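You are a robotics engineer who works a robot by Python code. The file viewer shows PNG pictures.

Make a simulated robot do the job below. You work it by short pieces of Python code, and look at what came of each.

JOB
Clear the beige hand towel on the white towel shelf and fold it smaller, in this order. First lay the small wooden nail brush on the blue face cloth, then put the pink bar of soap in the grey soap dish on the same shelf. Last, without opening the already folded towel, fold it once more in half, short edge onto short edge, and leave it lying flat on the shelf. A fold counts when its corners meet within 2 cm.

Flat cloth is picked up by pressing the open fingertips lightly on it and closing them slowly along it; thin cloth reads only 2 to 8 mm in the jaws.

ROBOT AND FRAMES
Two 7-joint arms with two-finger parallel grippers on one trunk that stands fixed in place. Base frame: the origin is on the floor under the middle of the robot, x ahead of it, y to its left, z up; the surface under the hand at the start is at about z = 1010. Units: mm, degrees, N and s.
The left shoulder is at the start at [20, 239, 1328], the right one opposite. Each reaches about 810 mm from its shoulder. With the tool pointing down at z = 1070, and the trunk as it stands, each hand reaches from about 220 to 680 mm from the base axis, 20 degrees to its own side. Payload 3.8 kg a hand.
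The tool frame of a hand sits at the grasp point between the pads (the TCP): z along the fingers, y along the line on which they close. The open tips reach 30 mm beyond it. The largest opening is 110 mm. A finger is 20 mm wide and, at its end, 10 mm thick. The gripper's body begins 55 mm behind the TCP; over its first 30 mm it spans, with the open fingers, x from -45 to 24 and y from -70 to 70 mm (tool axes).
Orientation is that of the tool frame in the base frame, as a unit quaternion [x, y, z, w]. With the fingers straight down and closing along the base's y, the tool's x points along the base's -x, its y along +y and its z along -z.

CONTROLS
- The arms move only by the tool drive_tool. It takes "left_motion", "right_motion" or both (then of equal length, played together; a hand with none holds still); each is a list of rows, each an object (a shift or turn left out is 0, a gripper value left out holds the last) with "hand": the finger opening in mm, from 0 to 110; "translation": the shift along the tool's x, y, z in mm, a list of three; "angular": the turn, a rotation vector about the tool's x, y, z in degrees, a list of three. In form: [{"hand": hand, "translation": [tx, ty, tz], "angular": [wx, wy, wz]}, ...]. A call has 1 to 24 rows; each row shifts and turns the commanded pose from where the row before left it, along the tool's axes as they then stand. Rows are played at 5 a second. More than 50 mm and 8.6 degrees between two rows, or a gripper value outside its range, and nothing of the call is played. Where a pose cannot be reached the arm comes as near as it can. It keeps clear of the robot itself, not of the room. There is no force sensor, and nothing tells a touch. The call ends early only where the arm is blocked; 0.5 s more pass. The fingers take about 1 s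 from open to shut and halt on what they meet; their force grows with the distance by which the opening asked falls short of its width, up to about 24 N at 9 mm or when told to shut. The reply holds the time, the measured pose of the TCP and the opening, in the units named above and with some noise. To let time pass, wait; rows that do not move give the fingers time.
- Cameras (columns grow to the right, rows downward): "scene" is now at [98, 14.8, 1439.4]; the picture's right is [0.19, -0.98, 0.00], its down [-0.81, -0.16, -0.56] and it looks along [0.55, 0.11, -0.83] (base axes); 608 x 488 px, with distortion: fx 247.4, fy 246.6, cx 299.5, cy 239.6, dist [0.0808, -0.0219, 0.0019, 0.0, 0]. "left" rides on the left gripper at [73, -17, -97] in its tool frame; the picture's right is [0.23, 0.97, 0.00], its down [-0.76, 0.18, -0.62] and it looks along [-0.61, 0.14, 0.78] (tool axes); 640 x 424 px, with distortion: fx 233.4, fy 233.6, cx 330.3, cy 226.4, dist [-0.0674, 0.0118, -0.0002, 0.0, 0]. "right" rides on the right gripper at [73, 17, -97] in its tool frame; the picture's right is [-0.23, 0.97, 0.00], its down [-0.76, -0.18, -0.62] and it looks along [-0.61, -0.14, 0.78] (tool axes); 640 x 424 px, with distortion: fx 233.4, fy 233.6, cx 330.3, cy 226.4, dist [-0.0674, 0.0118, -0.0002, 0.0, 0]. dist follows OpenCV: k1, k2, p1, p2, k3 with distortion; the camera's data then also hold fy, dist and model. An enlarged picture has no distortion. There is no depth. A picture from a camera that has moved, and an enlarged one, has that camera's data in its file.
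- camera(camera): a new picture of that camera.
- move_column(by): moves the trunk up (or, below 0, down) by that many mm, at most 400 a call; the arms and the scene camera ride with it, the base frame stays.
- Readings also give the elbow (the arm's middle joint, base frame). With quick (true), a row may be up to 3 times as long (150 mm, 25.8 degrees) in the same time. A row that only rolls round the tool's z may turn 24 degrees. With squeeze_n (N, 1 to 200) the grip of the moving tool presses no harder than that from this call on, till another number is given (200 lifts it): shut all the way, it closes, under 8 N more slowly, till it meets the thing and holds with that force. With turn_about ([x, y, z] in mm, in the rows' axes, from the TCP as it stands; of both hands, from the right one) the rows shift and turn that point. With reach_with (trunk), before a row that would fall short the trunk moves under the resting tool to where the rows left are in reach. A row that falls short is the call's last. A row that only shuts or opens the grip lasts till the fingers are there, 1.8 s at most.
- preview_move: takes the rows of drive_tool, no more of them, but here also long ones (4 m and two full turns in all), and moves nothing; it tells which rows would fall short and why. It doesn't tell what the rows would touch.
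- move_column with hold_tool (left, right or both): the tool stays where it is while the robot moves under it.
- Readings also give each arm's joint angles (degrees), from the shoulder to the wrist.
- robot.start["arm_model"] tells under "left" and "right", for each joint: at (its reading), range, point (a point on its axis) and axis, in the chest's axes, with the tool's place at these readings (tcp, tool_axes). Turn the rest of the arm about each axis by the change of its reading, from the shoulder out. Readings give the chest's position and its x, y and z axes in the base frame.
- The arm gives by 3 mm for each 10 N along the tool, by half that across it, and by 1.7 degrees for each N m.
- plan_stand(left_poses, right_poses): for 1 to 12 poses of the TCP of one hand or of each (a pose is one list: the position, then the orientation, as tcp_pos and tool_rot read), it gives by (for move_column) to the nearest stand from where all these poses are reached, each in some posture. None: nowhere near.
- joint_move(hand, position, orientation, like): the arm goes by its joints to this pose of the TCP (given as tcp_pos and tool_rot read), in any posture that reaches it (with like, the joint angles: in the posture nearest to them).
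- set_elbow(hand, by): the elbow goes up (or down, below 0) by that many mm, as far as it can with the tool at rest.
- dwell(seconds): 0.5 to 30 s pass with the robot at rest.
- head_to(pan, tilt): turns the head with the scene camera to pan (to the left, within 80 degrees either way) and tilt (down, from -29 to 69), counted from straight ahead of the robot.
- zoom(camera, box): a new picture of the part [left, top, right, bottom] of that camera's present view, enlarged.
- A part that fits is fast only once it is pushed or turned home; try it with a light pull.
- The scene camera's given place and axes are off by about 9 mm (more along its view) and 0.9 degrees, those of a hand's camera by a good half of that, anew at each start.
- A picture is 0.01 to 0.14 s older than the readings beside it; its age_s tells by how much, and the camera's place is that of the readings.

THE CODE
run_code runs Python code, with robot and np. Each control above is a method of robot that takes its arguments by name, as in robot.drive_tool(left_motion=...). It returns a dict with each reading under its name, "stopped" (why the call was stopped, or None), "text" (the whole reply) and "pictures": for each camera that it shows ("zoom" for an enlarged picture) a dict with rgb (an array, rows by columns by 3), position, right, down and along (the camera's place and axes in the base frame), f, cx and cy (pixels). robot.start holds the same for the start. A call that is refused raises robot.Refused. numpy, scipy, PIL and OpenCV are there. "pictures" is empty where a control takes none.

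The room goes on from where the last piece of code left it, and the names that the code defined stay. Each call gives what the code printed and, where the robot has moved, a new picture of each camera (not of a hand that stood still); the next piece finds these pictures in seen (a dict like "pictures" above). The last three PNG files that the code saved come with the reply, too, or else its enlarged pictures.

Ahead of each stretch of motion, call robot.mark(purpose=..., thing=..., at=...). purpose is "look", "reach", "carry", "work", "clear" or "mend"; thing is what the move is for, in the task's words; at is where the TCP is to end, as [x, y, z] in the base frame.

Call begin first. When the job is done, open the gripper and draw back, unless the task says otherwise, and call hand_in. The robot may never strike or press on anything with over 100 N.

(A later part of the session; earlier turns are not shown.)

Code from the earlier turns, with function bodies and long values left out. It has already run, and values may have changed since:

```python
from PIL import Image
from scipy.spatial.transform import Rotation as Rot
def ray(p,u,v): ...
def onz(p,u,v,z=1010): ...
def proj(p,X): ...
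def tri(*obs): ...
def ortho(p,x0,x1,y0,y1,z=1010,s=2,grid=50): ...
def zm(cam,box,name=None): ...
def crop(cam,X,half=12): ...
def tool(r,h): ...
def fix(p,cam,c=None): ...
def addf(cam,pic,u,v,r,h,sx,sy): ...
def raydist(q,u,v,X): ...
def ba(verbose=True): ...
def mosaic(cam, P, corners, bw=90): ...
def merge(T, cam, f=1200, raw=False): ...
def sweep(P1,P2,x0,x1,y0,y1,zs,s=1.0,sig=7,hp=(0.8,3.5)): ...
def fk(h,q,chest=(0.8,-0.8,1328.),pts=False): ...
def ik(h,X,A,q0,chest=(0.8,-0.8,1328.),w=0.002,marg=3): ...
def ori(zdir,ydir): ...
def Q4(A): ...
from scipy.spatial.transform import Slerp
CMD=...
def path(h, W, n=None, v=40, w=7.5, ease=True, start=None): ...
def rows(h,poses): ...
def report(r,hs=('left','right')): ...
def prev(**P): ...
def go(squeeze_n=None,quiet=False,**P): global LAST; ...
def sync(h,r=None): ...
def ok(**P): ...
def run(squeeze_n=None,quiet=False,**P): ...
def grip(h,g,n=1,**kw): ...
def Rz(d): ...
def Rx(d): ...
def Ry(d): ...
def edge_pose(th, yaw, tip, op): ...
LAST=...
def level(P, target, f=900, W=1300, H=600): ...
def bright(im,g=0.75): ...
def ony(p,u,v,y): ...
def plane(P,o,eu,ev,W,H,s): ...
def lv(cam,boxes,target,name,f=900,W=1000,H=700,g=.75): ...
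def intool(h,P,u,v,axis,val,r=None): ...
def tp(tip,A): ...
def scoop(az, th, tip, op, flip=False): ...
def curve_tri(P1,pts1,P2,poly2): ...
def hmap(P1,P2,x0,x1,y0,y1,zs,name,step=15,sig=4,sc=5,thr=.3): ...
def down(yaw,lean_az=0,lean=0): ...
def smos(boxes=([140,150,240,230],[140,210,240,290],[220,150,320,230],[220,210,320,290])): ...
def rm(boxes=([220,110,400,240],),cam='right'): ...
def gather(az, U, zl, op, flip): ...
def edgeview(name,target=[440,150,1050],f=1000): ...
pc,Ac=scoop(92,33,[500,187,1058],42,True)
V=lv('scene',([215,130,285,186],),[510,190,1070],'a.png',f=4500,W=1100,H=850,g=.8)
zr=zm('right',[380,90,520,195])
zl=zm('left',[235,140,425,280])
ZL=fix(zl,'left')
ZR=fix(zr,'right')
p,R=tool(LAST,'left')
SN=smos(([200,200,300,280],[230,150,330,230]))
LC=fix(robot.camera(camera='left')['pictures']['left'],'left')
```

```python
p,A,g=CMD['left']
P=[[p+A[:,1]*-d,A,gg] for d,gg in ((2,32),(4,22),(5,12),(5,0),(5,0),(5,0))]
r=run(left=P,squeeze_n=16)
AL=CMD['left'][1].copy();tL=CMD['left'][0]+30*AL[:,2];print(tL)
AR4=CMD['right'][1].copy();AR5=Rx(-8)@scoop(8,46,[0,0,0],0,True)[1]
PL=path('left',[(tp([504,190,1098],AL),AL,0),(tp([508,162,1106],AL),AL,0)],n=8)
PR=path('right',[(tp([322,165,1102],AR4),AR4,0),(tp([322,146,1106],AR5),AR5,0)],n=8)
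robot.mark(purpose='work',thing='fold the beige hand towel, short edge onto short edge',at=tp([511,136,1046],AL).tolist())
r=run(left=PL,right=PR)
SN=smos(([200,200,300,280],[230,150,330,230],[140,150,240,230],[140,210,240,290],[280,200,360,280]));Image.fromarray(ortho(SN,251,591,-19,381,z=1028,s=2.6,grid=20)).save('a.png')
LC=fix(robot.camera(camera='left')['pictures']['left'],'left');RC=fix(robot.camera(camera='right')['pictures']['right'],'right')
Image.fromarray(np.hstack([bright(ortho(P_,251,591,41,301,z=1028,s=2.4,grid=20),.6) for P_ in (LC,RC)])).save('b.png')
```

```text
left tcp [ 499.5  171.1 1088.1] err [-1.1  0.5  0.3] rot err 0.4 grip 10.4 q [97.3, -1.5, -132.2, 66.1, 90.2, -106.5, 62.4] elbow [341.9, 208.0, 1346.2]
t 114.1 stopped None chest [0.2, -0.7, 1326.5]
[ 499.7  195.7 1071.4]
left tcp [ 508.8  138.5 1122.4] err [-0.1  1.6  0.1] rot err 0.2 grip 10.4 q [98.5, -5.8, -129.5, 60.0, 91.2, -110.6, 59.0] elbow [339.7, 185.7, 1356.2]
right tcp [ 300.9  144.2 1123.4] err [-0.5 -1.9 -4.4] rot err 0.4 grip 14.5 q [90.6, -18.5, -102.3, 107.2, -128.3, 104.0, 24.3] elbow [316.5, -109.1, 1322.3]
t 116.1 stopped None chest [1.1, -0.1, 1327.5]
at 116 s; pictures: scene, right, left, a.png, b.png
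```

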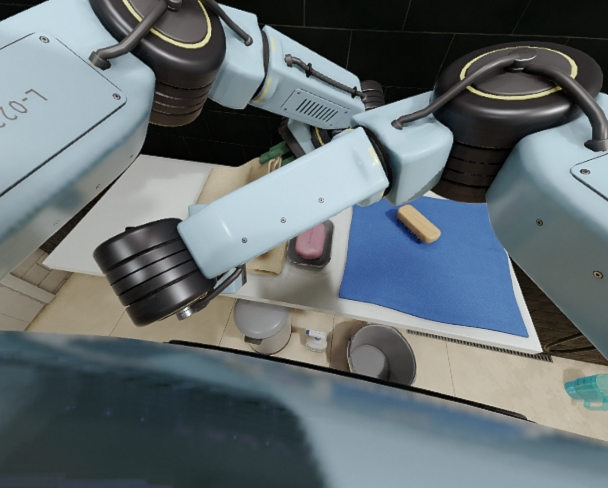

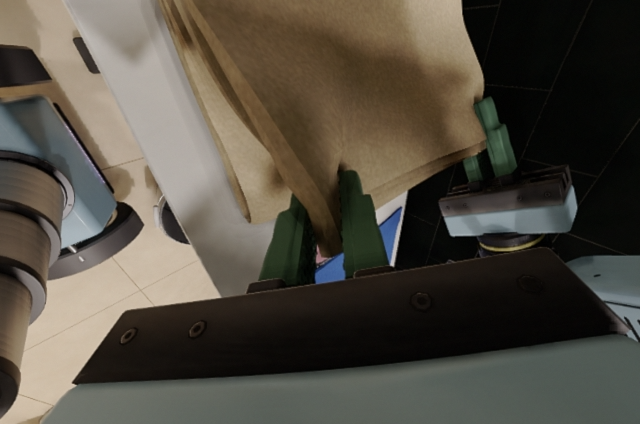

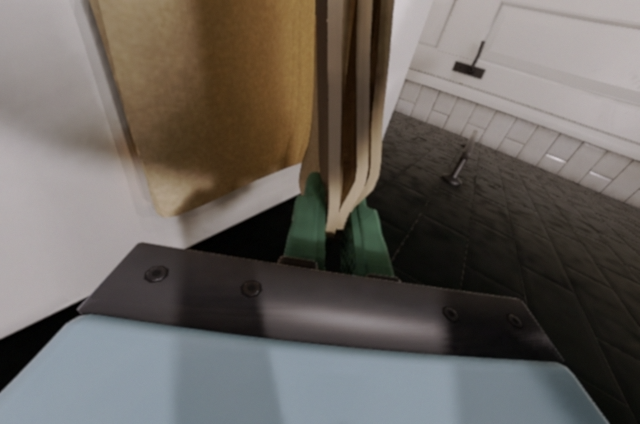

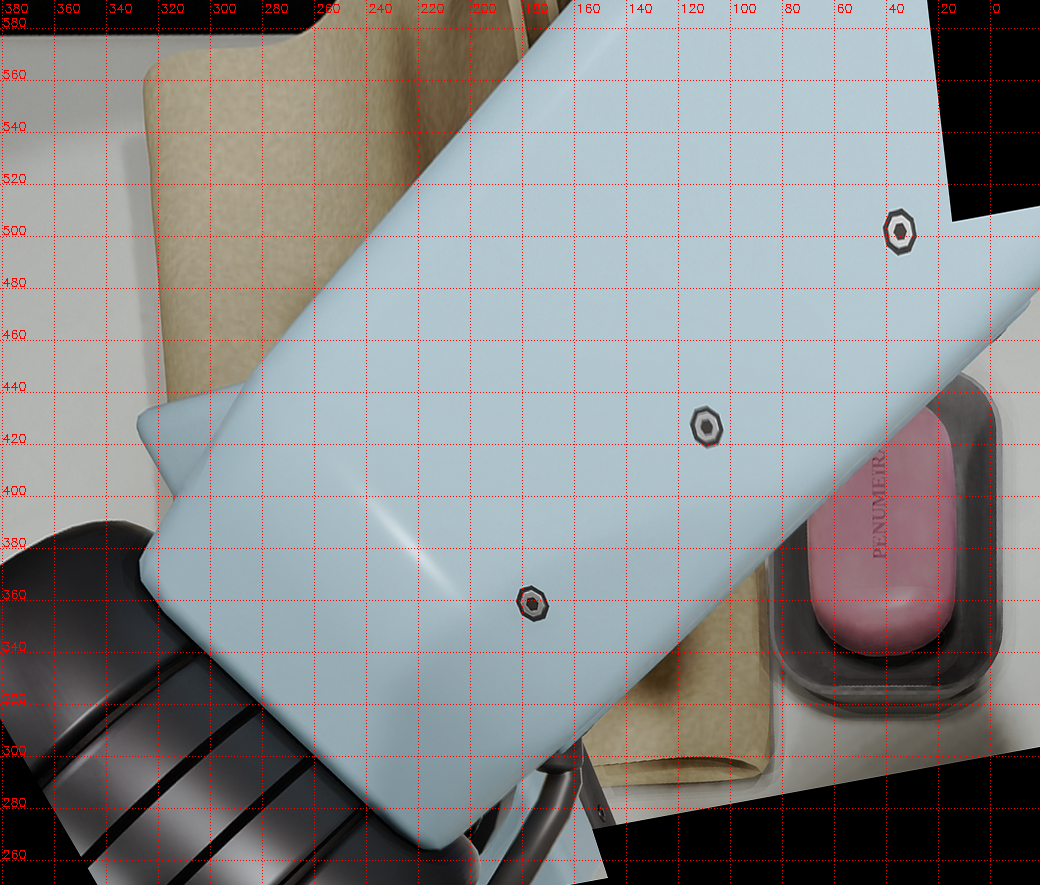

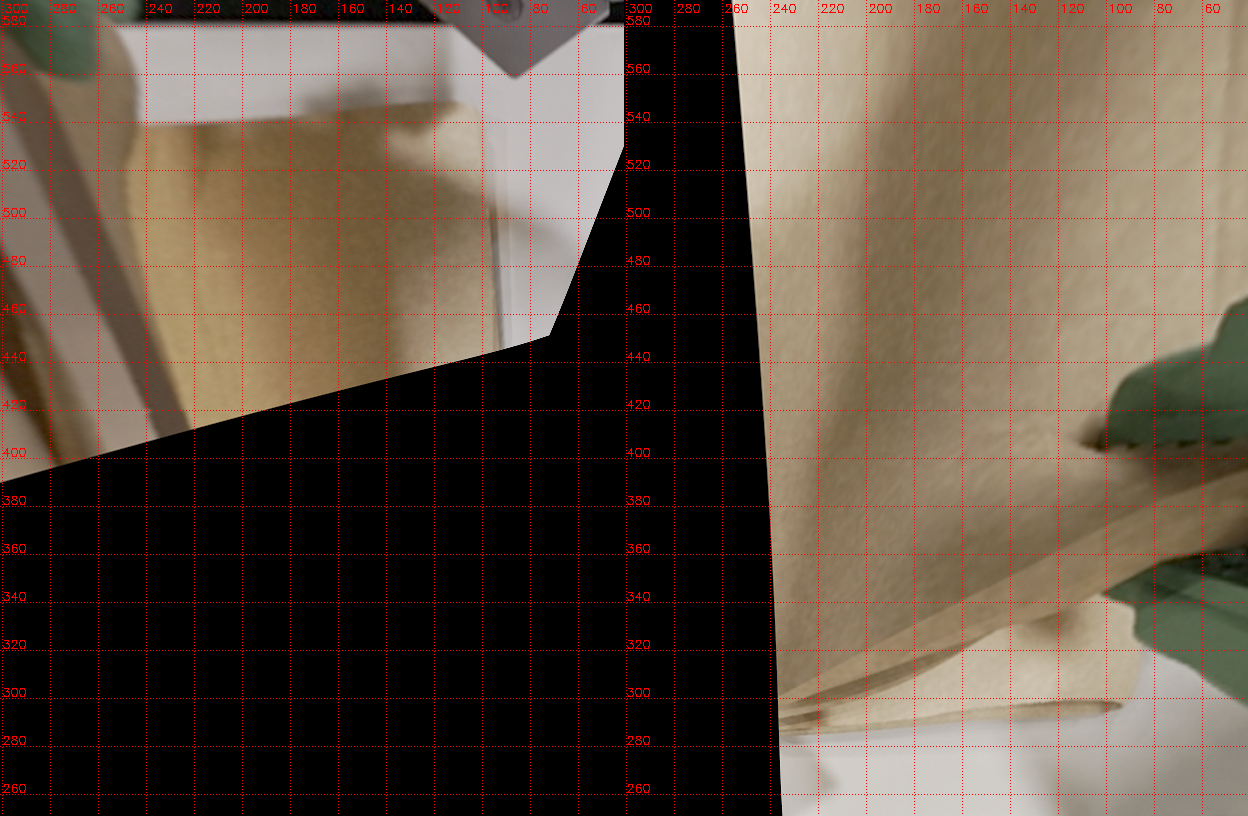

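```python
AR6=scoop(5,48,[0,0,0],0,True)[1]
PL=path('left',[(tp([511,146,1078],AL),AL,0),(tp([513,137,1050],AL),AL,0)],n=8)
PR=path('right',[(tp([322,133,1080],AR5),Slerp([0,1],Rot.from_matrix([AR5,AR6]))(.6).as_matrix(),0),(tp([321,126,1051],AR6),AR6,0)],n=8)
r=run(left=PL,right=PR)
SN=smos(([200,200,300,280],[230,150,330,230],[140,150,240,230],[140,210,240,290],[280,200,360,280]));Image.fromarray(ortho(SN,251,591,-19,381,z=1028,s=2.6,grid=20)).save('a.png')
zl=zm('left',[170,80,430,280]);Image.fromarray(bright(zl['rgb'],.6)).save('b.png')
zr=zm('right',[170,40,520,280]);Image.fromarray(bright(zr['rgb'],.6)).save('c.png')
```

```text
left tcp [ 512.7  112.6 1064.8] err [-1.2  0.7 -1.5] rot err 0.2 grip 10.4 q [88.0, -13.0, -131.1, 44.6, 87.5, -108.8, 55.6] elbow [328.2, 143.3, 1300.1]
right tcp [ 301.6  121.1 1070.8] err [ 0.6 -3.2 -2.5] rot err 0.6 grip 14.6 q [84.8, -13.6, -108.9, 111.4, -136.9, 99.1, 34.2] elbow [326.4, -134.1, 1291.0]
t 118.2 stopped None chest [0.8, 0.0, 1327.6]
at 118 s; pictures: scene, right, left, a.png, b.png, c.png
```

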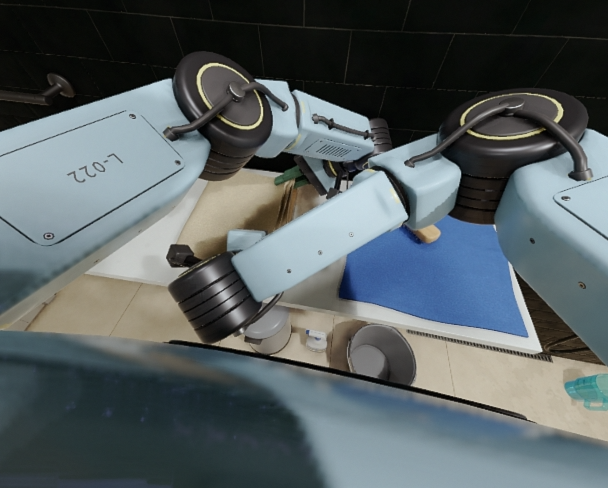

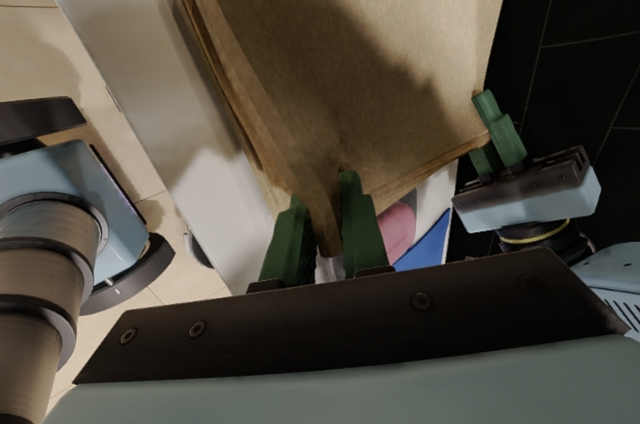

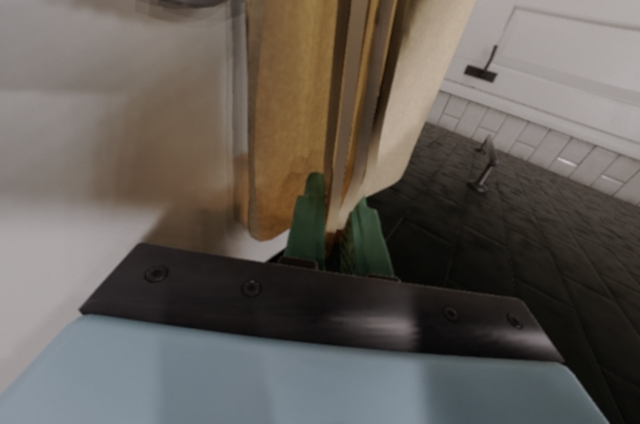

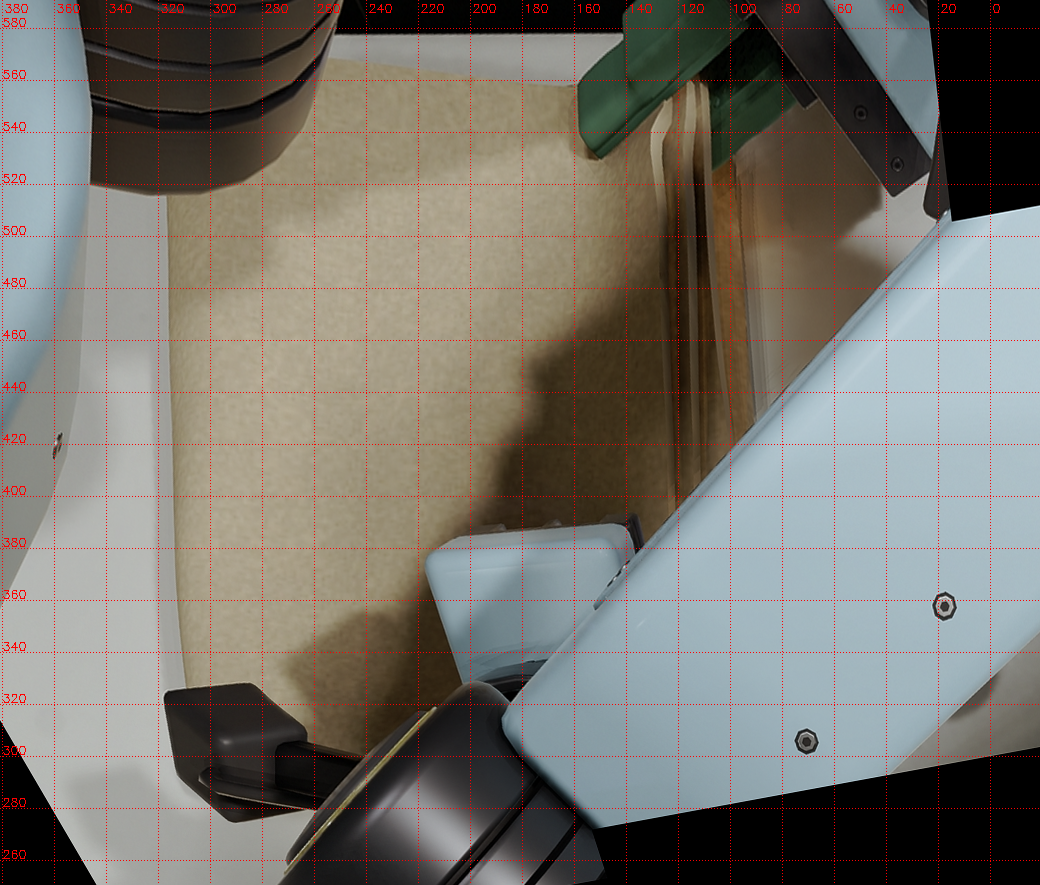

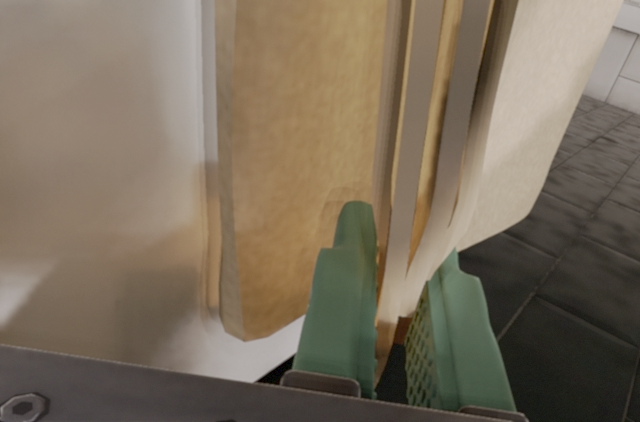

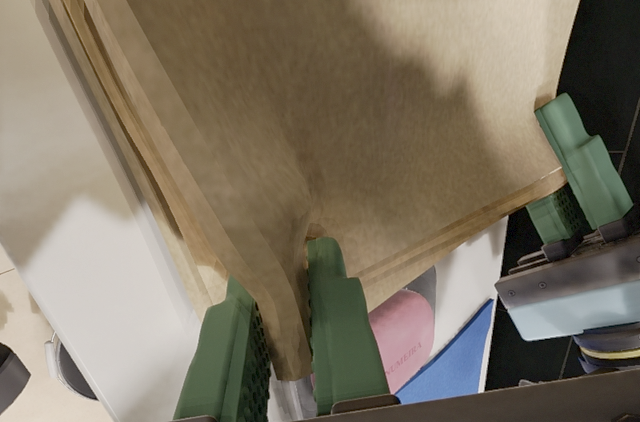

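```python
p,A,g=CMD['right']
P=[[p+[0,0,1],A,12],[p+[0,0,3],A,26]]
P+=path('right',[(p+[-22,-2,4],A,28),(p+[-48,-4,6],A,30)],start=P[-1],n=6)
robot.mark(purpose='clear',thing='near corner of the beige hand towel',at=P[-1][0].tolist())
r=run(right=P)
MR2=rm(([220,120,400,250],[340,110,520,240],[200,20,400,140]));VR2=level(MR2,[310,110,1040],f=1100,W=1200,H=900);Image.fromarray(bright(VR2['rgb'],.6)).save('a.png')
SN=smos(([230,200,330,290],[230,150,330,230],[160,210,260,290]));VS=level(SN,[380,130,1040],f=2000,W=1100,H=1000);Image.fromarray(bright(VS['rgb'],.8)).save('b.png')
```

```text
PREVIEW: right hand would fall short: row 6, 7, 8 (row 6: the arm would meet the robot's body; short by 4.0 mm and 0.0 degrees; the last pose is in reach with the trunk moved by 100.0 mm; with reach_with the robot looks for a place from which the rows are in reach)
Traceback (most recent call last):
  File "code77", line 6, in <module>
    r=run(right=P)
  File "code12", line 11, in run
    assert ok(**P),'not in reach'
           ~~^^^^^
AssertionError: not in reach
at 118 s; pictures: scene
```

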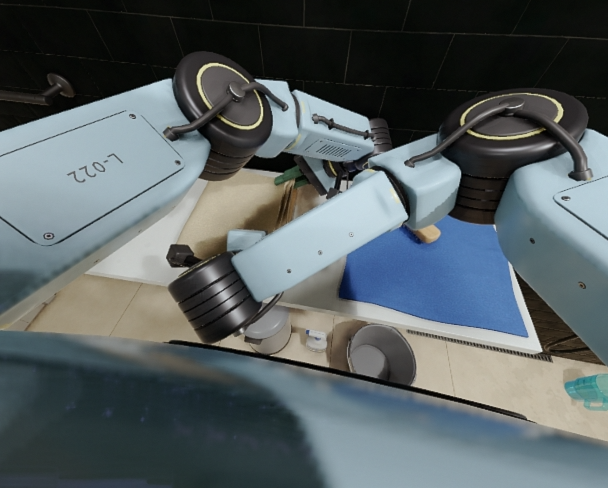

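```python
p,A,g=CMD['right']
P=[[p+[0,0,1],A,12],[p+[0,0,3],A,26]]
pa,Aa=scoop(6,55,[292,122,1044],32,True);pb,Ab=scoop(8,62,[262,118,1046],36,True)
P+=path('right',[(pa,Aa,32),(pb,Ab,36)],start=P[-1],n=7)
robot.mark(purpose='clear',thing='near corner of the beige hand towel',at=P[-1][0].tolist())
r=run(right=P)
MR2=rm(([220,120,400,250],[340,110,520,240],[200,20,400,140]));VR2=level(MR2,[310,110,1040],f=1100,W=1200,H=900);Image.fromarray(bright(VR2['rgb'],.6)).save('a.png')
SN=smos(([230,200,330,290],[230,150,330,230],[160,210,260,290]));VS=level(SN,[380,130,1040],f=2000,W=1100,H=1000);Image.fromarray(bright(VS['rgb'],.8)).save('b.png')
```

```text
right tcp [ 263.6  117.3 1077.4] err [-0.2 -1.  -3.5] rot err 0.6 grip 36.2 q [83.2, -10.9, -102.1, 114.5, -125.6, 96.8, 29.0] elbow [330.9, -148.9, 1286.5]
t 120.6 stopped None chest [0.9, -0.1, 1327.6]
at 121 s; pictures: scene, right, a.png, b.png
```

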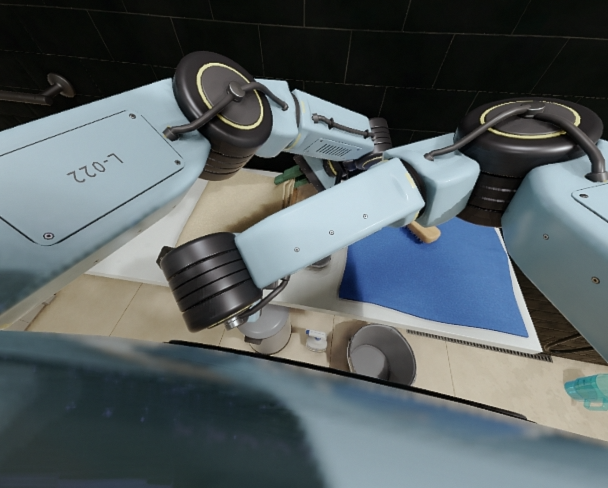

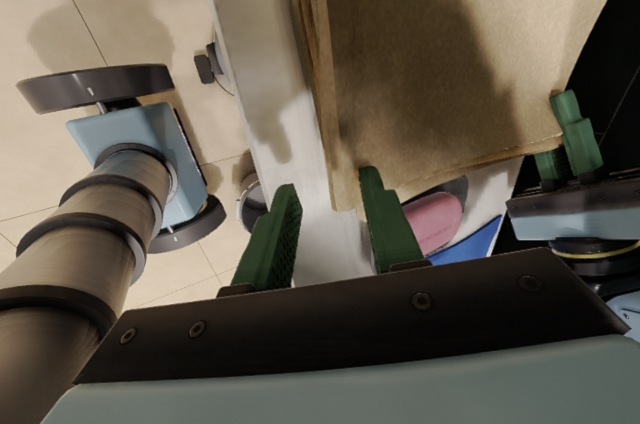

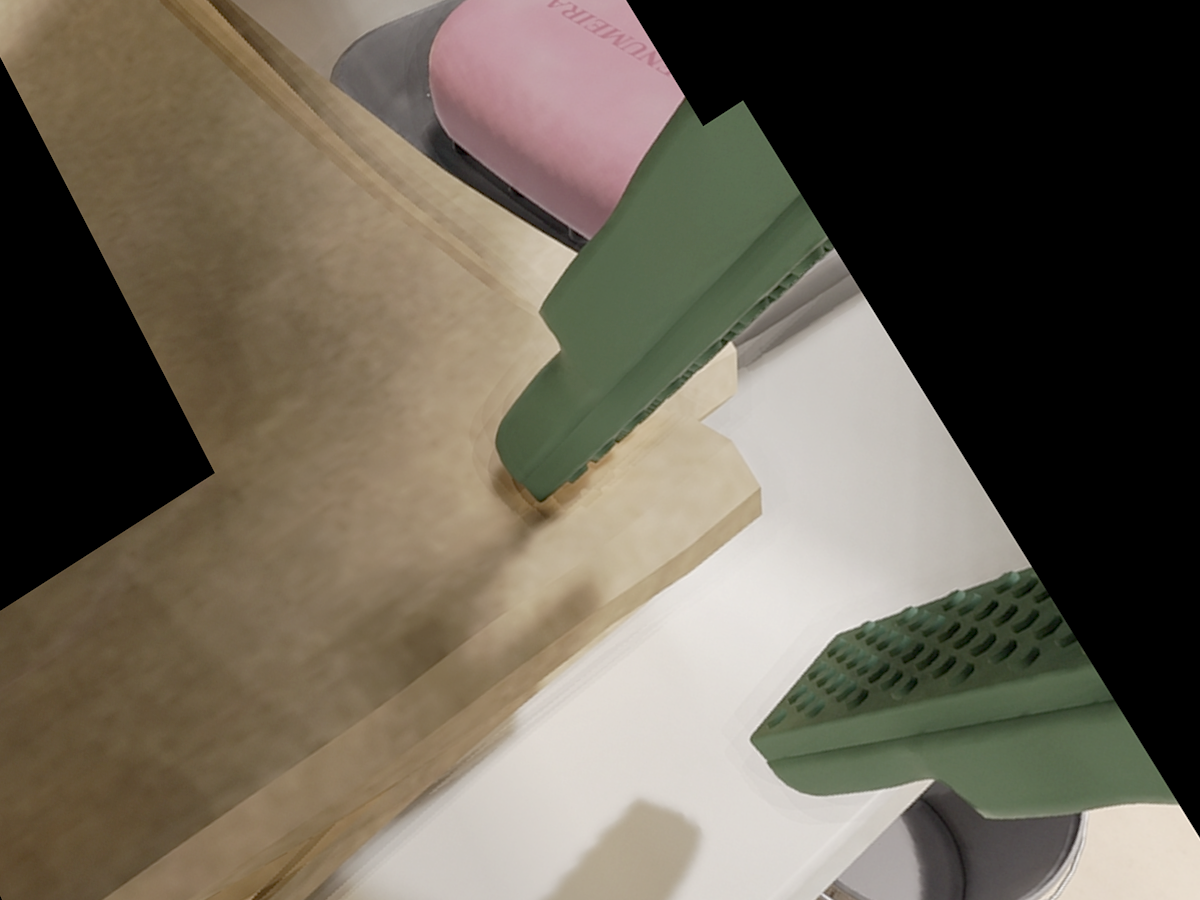

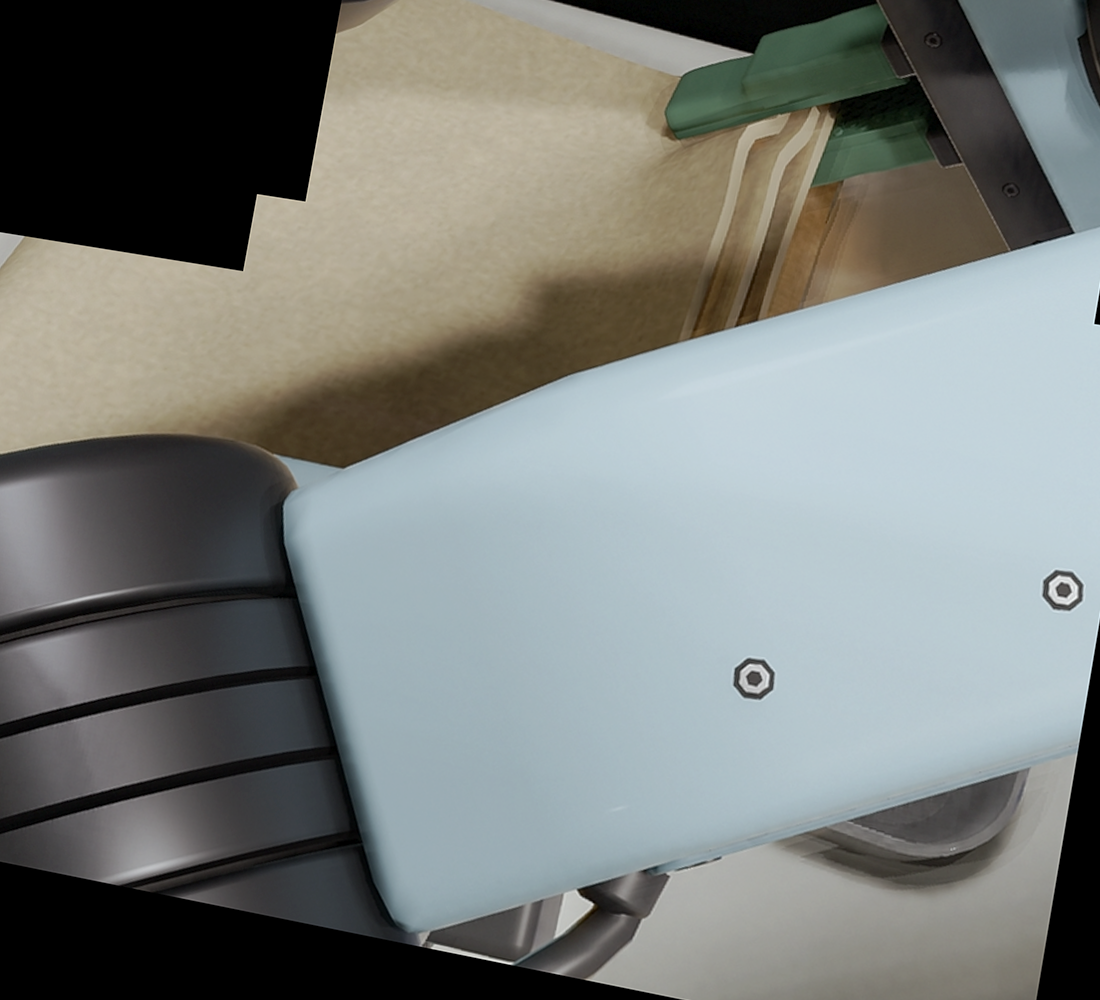

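```python
print(MR2['position'])
for n,u,v in (('outer tip',761,512),('outer top',760,488),('inner',737,395),('inner2',735,345)): print(n,[onz(VR2,u,v,z) for z in (1036,1042,1048,1054)])
Image.fromarray(np.hstack([bright(ortho(MR2,251,451,41,241,z=z,s=3.2,grid=20),.6) for z in (1025,1046)])).save('a.png')
print([ (z,onz(VS,*uv,z)) for uv,z in (((835,195),1024),((805,300),1024))])
```

```text
[ 229.6  179.7 1164.7]
outer tip [array([ 288.1,   97.8, 1036. ]), array([ 285.3,  101.6, 1042. ]), array([ 282.6,  105.4, 1048. ]), array([ 279.9,  109.2, 1054. ])]
outer top [array([ 291.3,   94.6, 1036. ]), array([ 288.4,   98.6, 1042. ]), array([ 285.5,  102.5, 1048. ]), array([ 282.6,  106.5, 1054. ])]
inner [array([ 306.9,   83.5, 1036. ]), array([ 303.3,   88. , 1042. ]), array([ 299.7,   92.5, 1048. ]), array([ 296.1,   97. , 1054. ])]
inner2 [array([ 315.2,   75.5, 1036. ]), array([ 311.2,   80.4, 1042. ]), array([ 307.2,   85.3, 1048. ]), array([ 303.3,   90.1, 1054. ])]
[(1024, array([ 531.4,   99.4, 1024. ])), (1024, array([ 486.7,   94.3, 1024. ]))]
at 121 s; pictures: a.png
```

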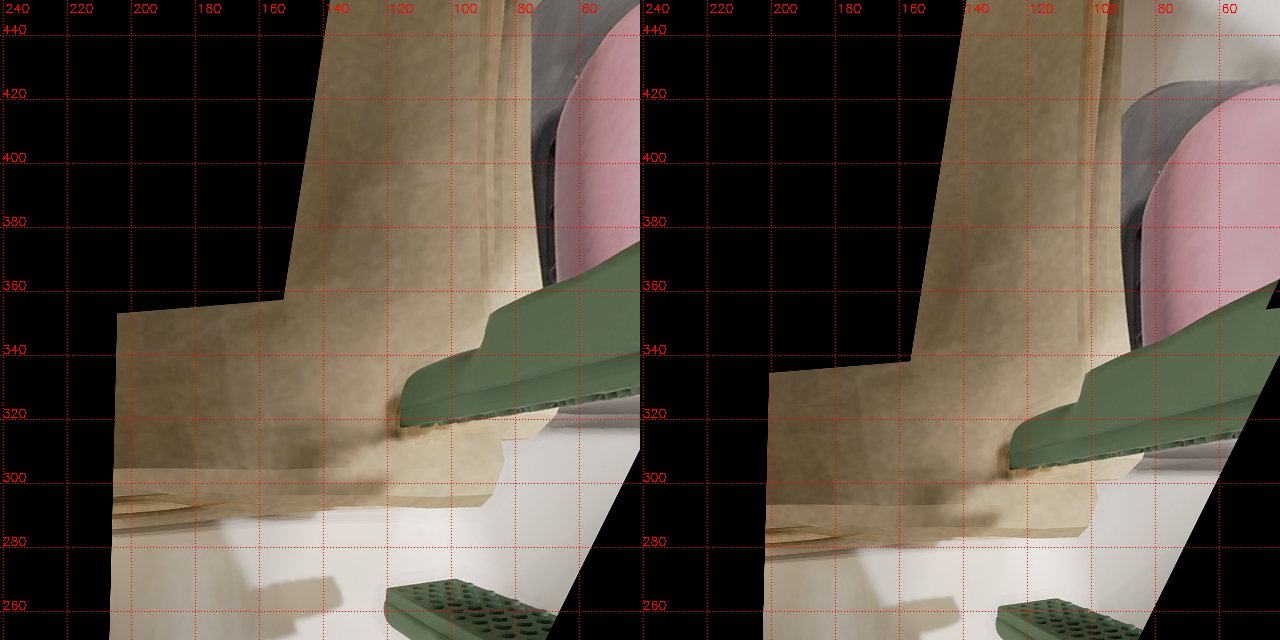

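```python
robot.mark(purpose='mend',thing='outer layers of the beige hand towel, near corner',at=scoop(6,50,[297,121,1042],8,True)[0].tolist())
pa,Aa=scoop(6,54,[274,120,1040],32,True);pb,Ab=scoop(6,50,[294,122,1040],30,True)
P=path('right',[(pa,Aa,32),(pb,Ab,30)],n=6)
r=run(right=P)
p,R=tool(r,'right');print('lower tip',p+R.apply([0,-15,30]),'upper tip',p+R.apply([0,15,30]))
zr=zm('right',[215,130,415,265]);Image.fromarray(bright(zr['rgb'],.55)).save('a.png')
```

```text
right tcp [ 287.   118.8 1069.3] err [ 0.8 -2.4 -3.3] rot err 0.5 grip 29.6 q [84.7, -13.7, -108.6, 113.4, -135.3, 99.3, 34.9] elbow [324.8, -132.0, 1289.0]
t 122.4 stopped None chest [0.9, -0.2, 1327.6]
lower tip [ 294.9  119.8 1036.7] upper tip [ 317.7  122.  1056.2]
at 122 s; pictures: scene, right, a.png
```

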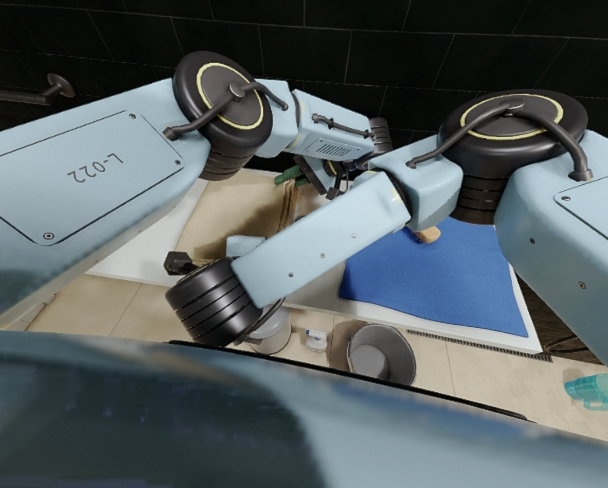

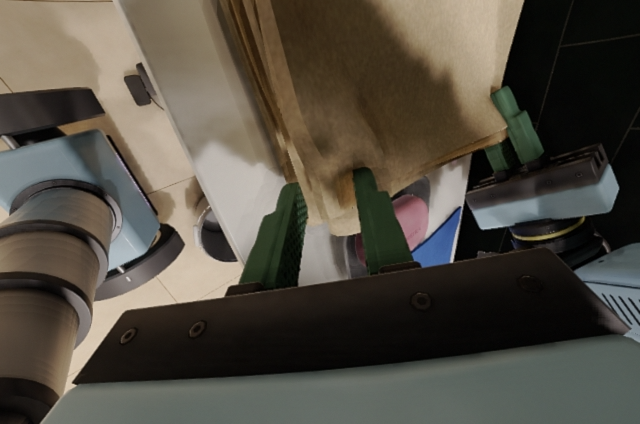

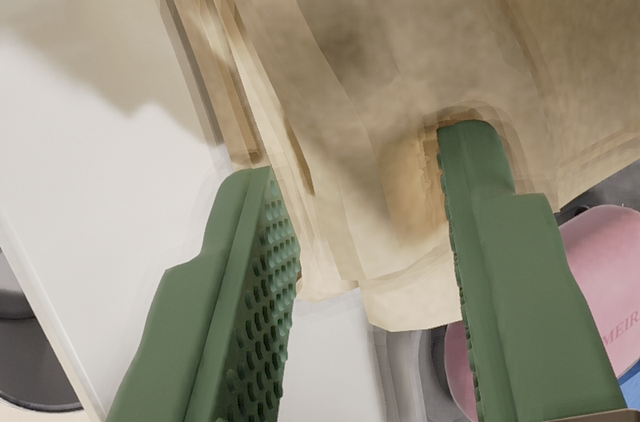

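```python
P=[]
for th,x,z,op in ((58,294,1040,30),(65,294.5,1040,29),(64,295.5,1040,24),(62,296.5,1040.5,19),(59,297,1041.5,14),(57,297,1042.5,9)):
    p,A=scoop(6,th,[x,122,z],op,True);P.append([p,A,op])
P+=[[p,A,0]]*3
r=run(right=P,squeeze_n=16)
zr=zm('right',[215,130,415,265]);Image.fromarray(bright(zr['rgb'],.55)).save('a.png')
```

```text
right tcp [ 285.3  119.6 1066.5] err [ 0.8 -1.1 -3.6] rot err 0.8 grip 5.1 q [83.7, -11.7, -105.8, 112.1, -130.4, 96.0, 31.3] elbow [326.6, -147.0, 1284.7]
t 124.9 stopped None chest [0.8, -0.1, 1327.6]
at 125 s; pictures: scene, right, a.png
```

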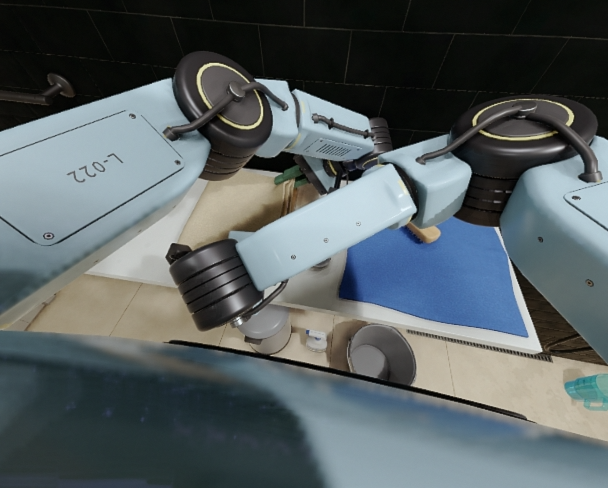

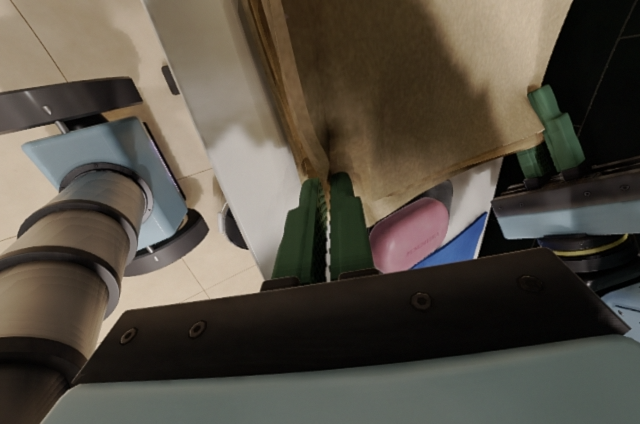

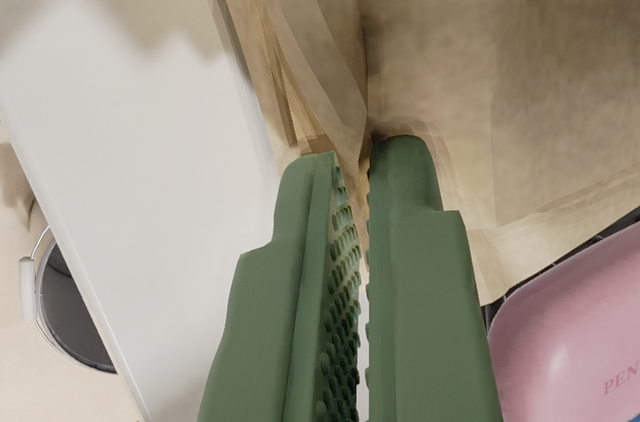

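```python
import inspect
S=smos()
Image.fromarray(ortho(S,251,600,20,340,z=1045,s=3,grid=50)).save('a.png')
V=edgeview('b.png')
R=robot.camera(camera='right')['pictures']['right']
L=robot.camera(camera='left')['pictures']['left']
Sc=robot.camera(camera='scene')['pictures']['scene']
im=np.zeros((488+424,1280,3),'u1');im[:424,:640]=L['rgb'];im[:424,640:]=R['rgb'];im[424:,:608]=Sc['rgb']
Image.fromarray(im).save('c.png')
```

```text
at 125 s; pictures: a.png, b.png, c.png
```

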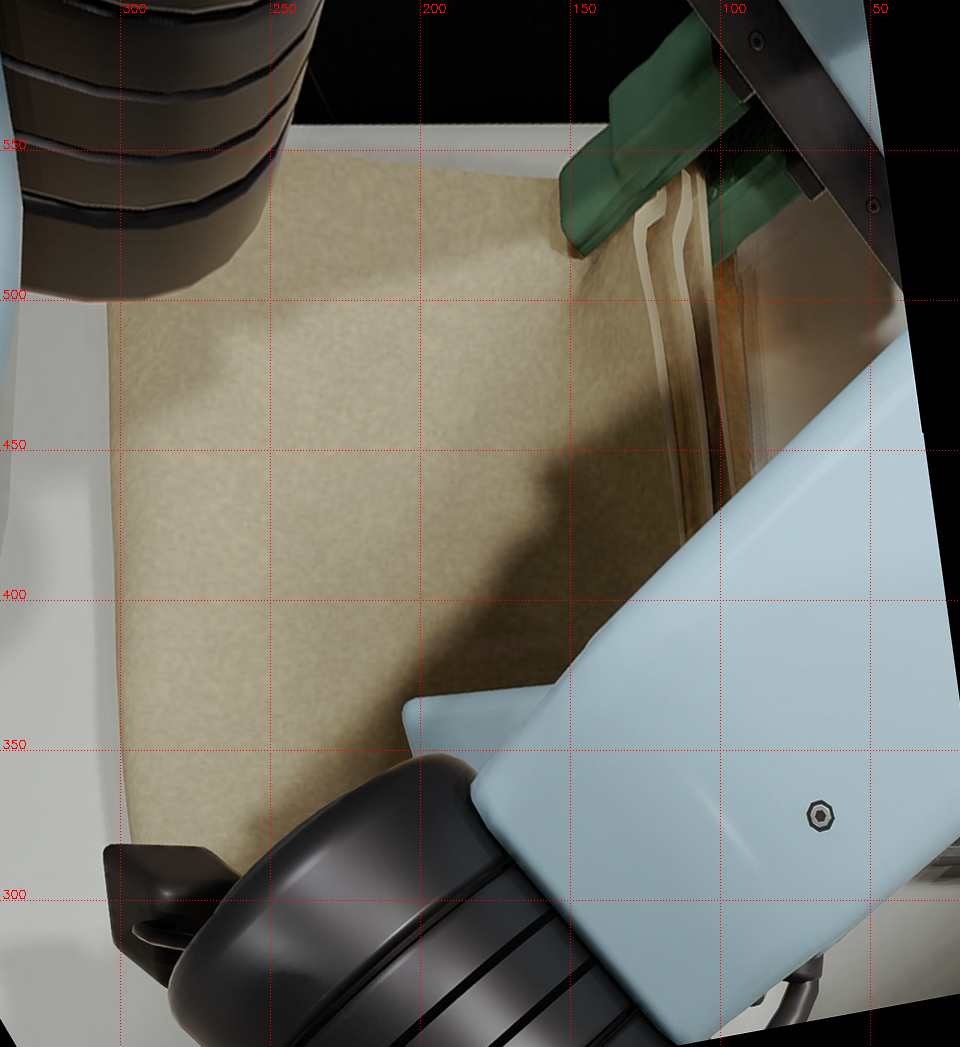

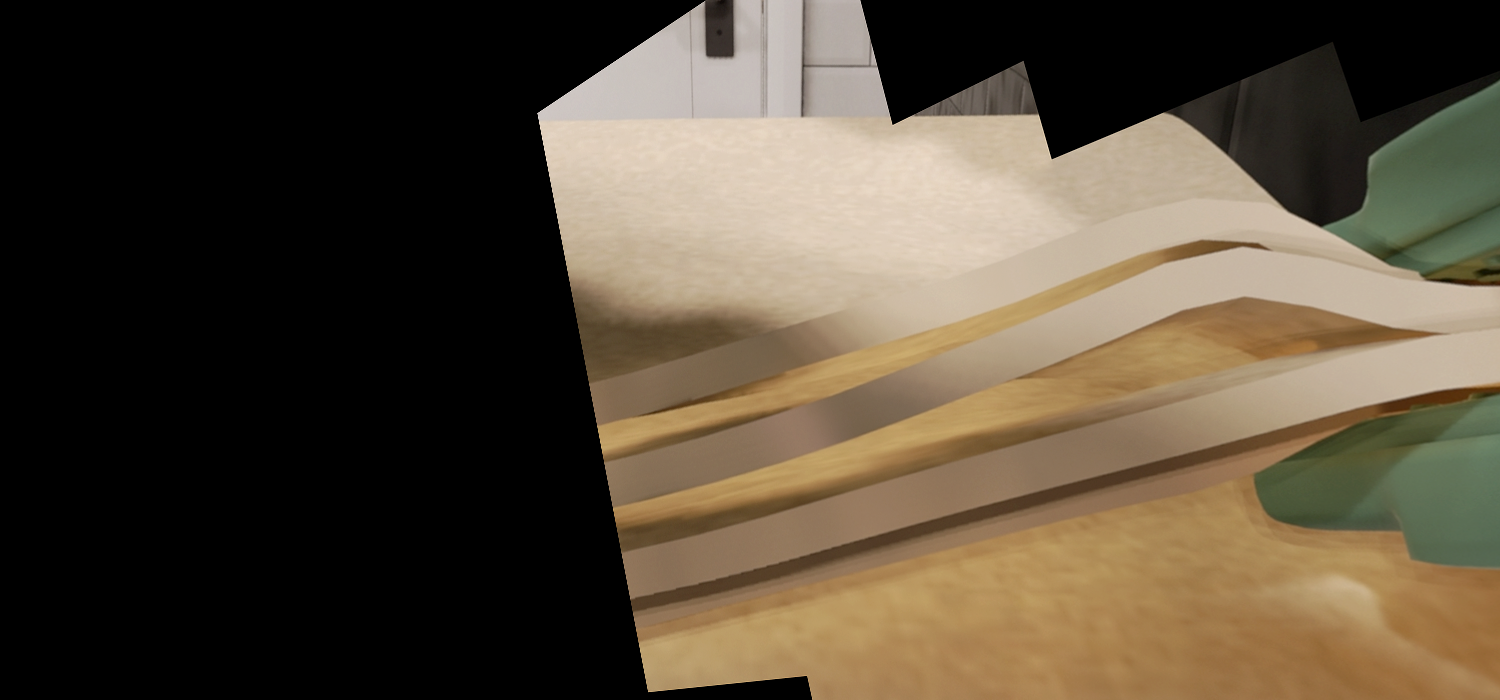

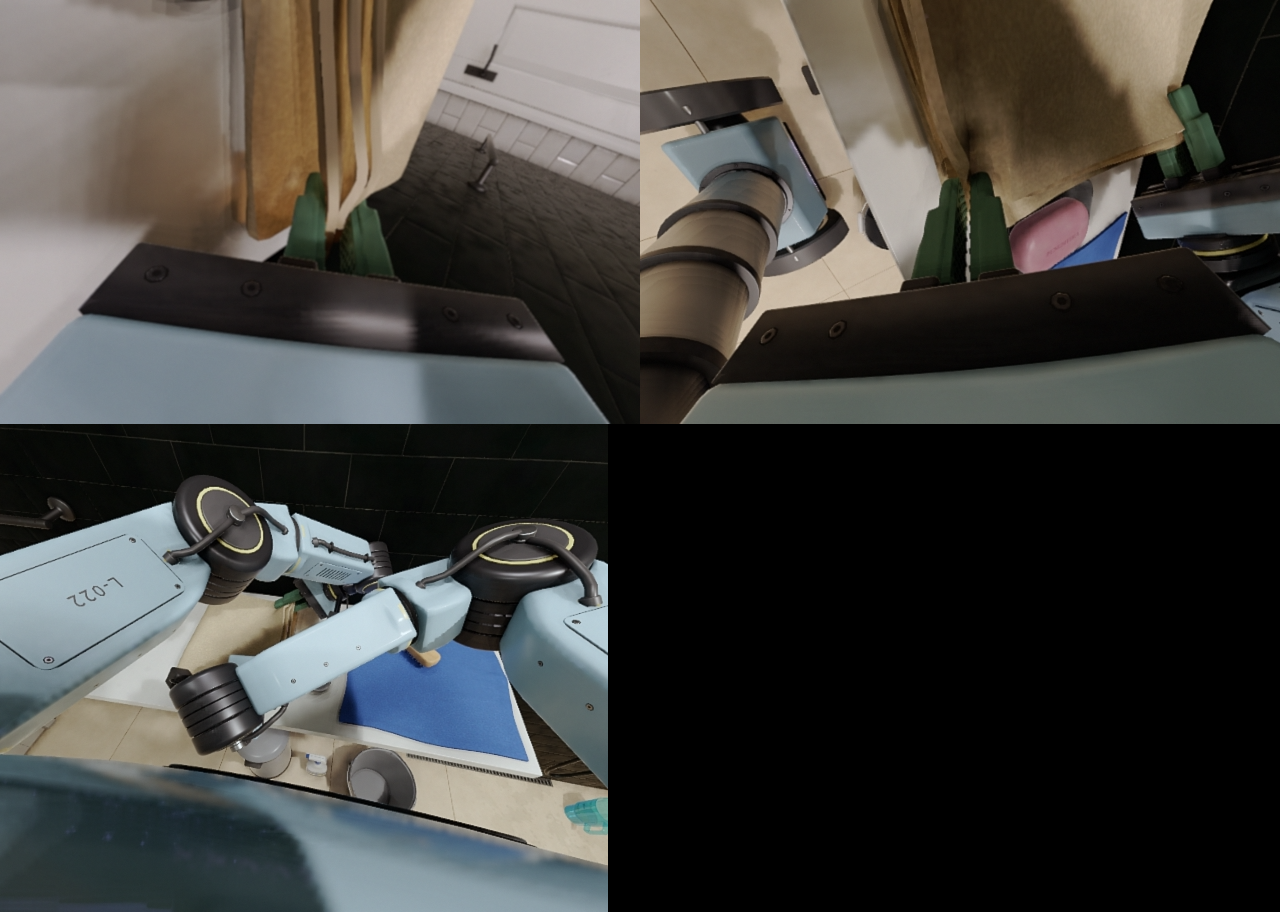

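```python
M=rm(([230,90,400,220],[360,110,520,240],[440,60,600,200],[220,0,400,120],[380,0,560,120]))
Image.fromarray(bright(ortho(M,251,600,40,260,z=1048,s=3.5,grid=50),.7)).save('a.png')
z=zm('right',[260,120,400,240]);Image.fromarray(bright(z['rgb'],.7)).save('b.png')
z=zm('left',[230,130,410,280]);Image.fromarray(bright(z['rgb'],.8)).save('c.png')
report(LAST)
```

```text
left tcp [ 513.1  112.6 1065.8] err [-0.8  0.7 -0.5] rot err 0.2 grip 10.3 q [88.1, -13.0, -131.1, 44.6, 87.4, -108.8, 55.6] elbow [328.3, 143.6, 1301.6]
right tcp [ 285.3  119.6 1066.5] err [ 0.8 -1.1 -3.6] rot err 0.8 grip 5.1 q [83.7, -11.7, -105.8, 112.1, -130.4, 96.0, 31.3] elbow [326.6, -147.0, 1284.7]
t 124.9 stopped None chest [0.8, -0.1, 1327.6]
at 125 s; pictures: a.png, b.png, c.png
```

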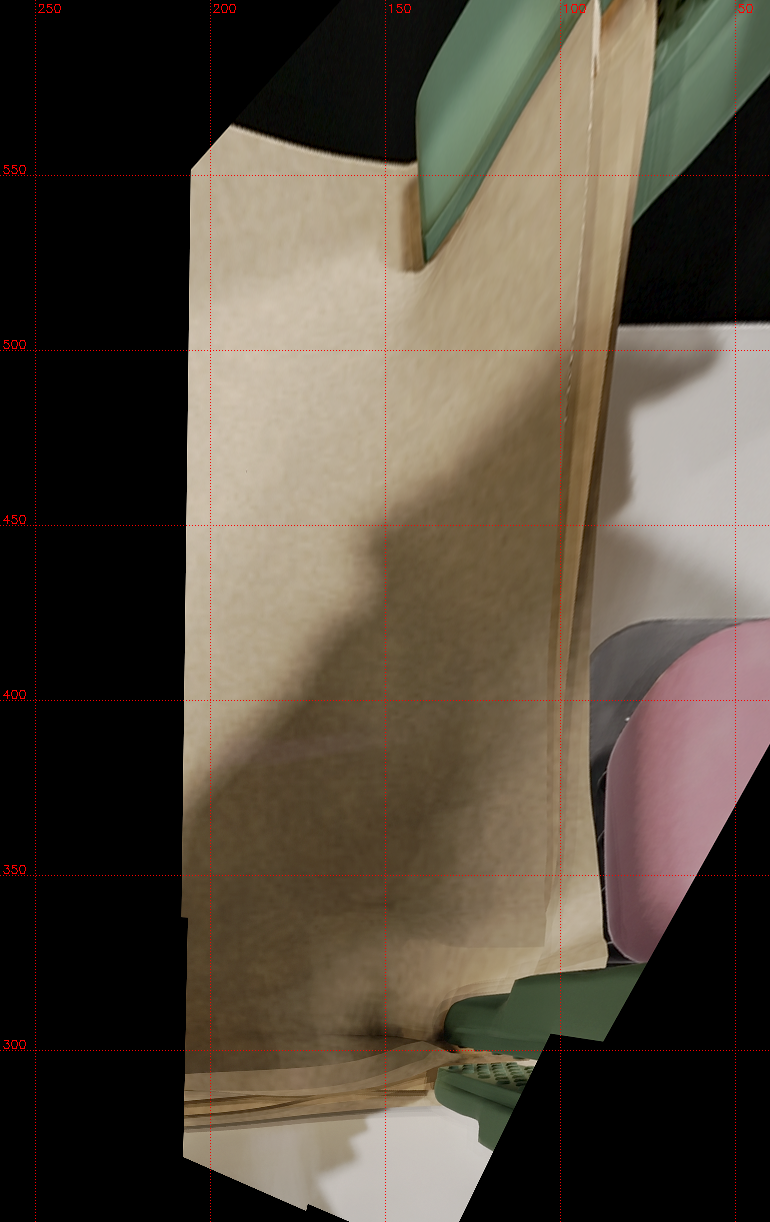

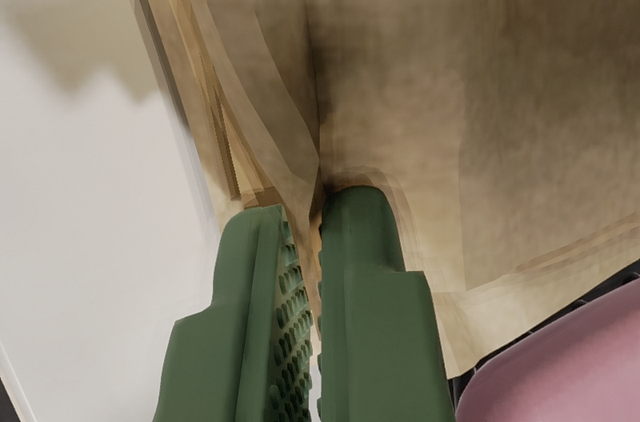

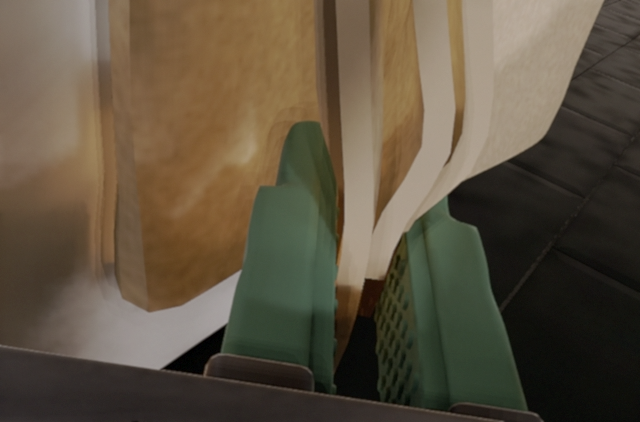

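```python
p0,A0,_=CMD['left']
up=A0[:,1]
p1=p0+up*7
Pl=[[p0+up*1,A0,14.],[p1,A0,25.],[p1,A0,25.]]
Pl+=path('left',[(p1+np.array([4,-28,-1]),A0,25),(p1+np.array([4,-58,4]),A0,25)],n=6,start=[p1,A0,25.])
print([ (p[0]+30*p[1][:,2]-p[1][:,1]*p[2]/2).round(1) for p in Pl])
print(ok(left=Pl))
robot.mark(purpose='clear',thing='beige hand towel',at=[float(v) for v in Pl[-1][0]])
r=run(left=Pl)
S=smos()
Image.fromarray(ortho(S,251,600,20,340,z=1050,s=3,grid=50)).save('a.png')
M=rm(([230,90,400,220],[360,110,520,240],[440,60,600,200],[220,0,400,120],[380,0,560,120]))
Image.fromarray(bright(ortho(M,251,600,40,260,z=1050,s=3.5,grid=50),.7)).save('b.png')
V=lv('left',([250,170,400,270],[260,90,410,190],[270,10,420,110]),[480,100,1045],'c.png',f=1000,W=1400,H=600)
```

```text
[array([ 513.1,  133.7, 1045. ]), array([ 513.1,  134. , 1045.4]), array([ 513.1,  134. , 1045.4]), array([ 514.3,  128.4, 1044.9]), array([ 516.3,  117.2, 1044.5]), array([ 517.1,  105. , 1044.4]), array([ 517.1,   92.7, 1045.6]), array([ 517.1,   81.6, 1047.9]), array([ 517.1,   76. , 1049.4])]
PREVIEW: left hand would fall short: row 8, 9 (row 8: the arm would meet the robot's body; short by 12.0 mm and 0.0 degrees; the last pose is in reach with the trunk moved by -50.0 mm; with reach_with the robot looks for a place from which the rows are in reach)
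False
PREVIEW: left hand would fall short: row 8, 9 (row 8: the arm would meet the robot's body; short by 12.0 mm and 0.0 degrees; the last pose is in reach with the trunk moved by -50.0 mm; with reach_with the robot looks for a place from which the rows are in reach)
Traceback (most recent call last):
  File "code85", line 9, in <module>
    r=run(left=Pl)
  File "code12", line 11, in run
    assert ok(**P),'not in reach'
           ~~^^^^^
AssertionError: not in reach
at 125 s; pictures: scene
```

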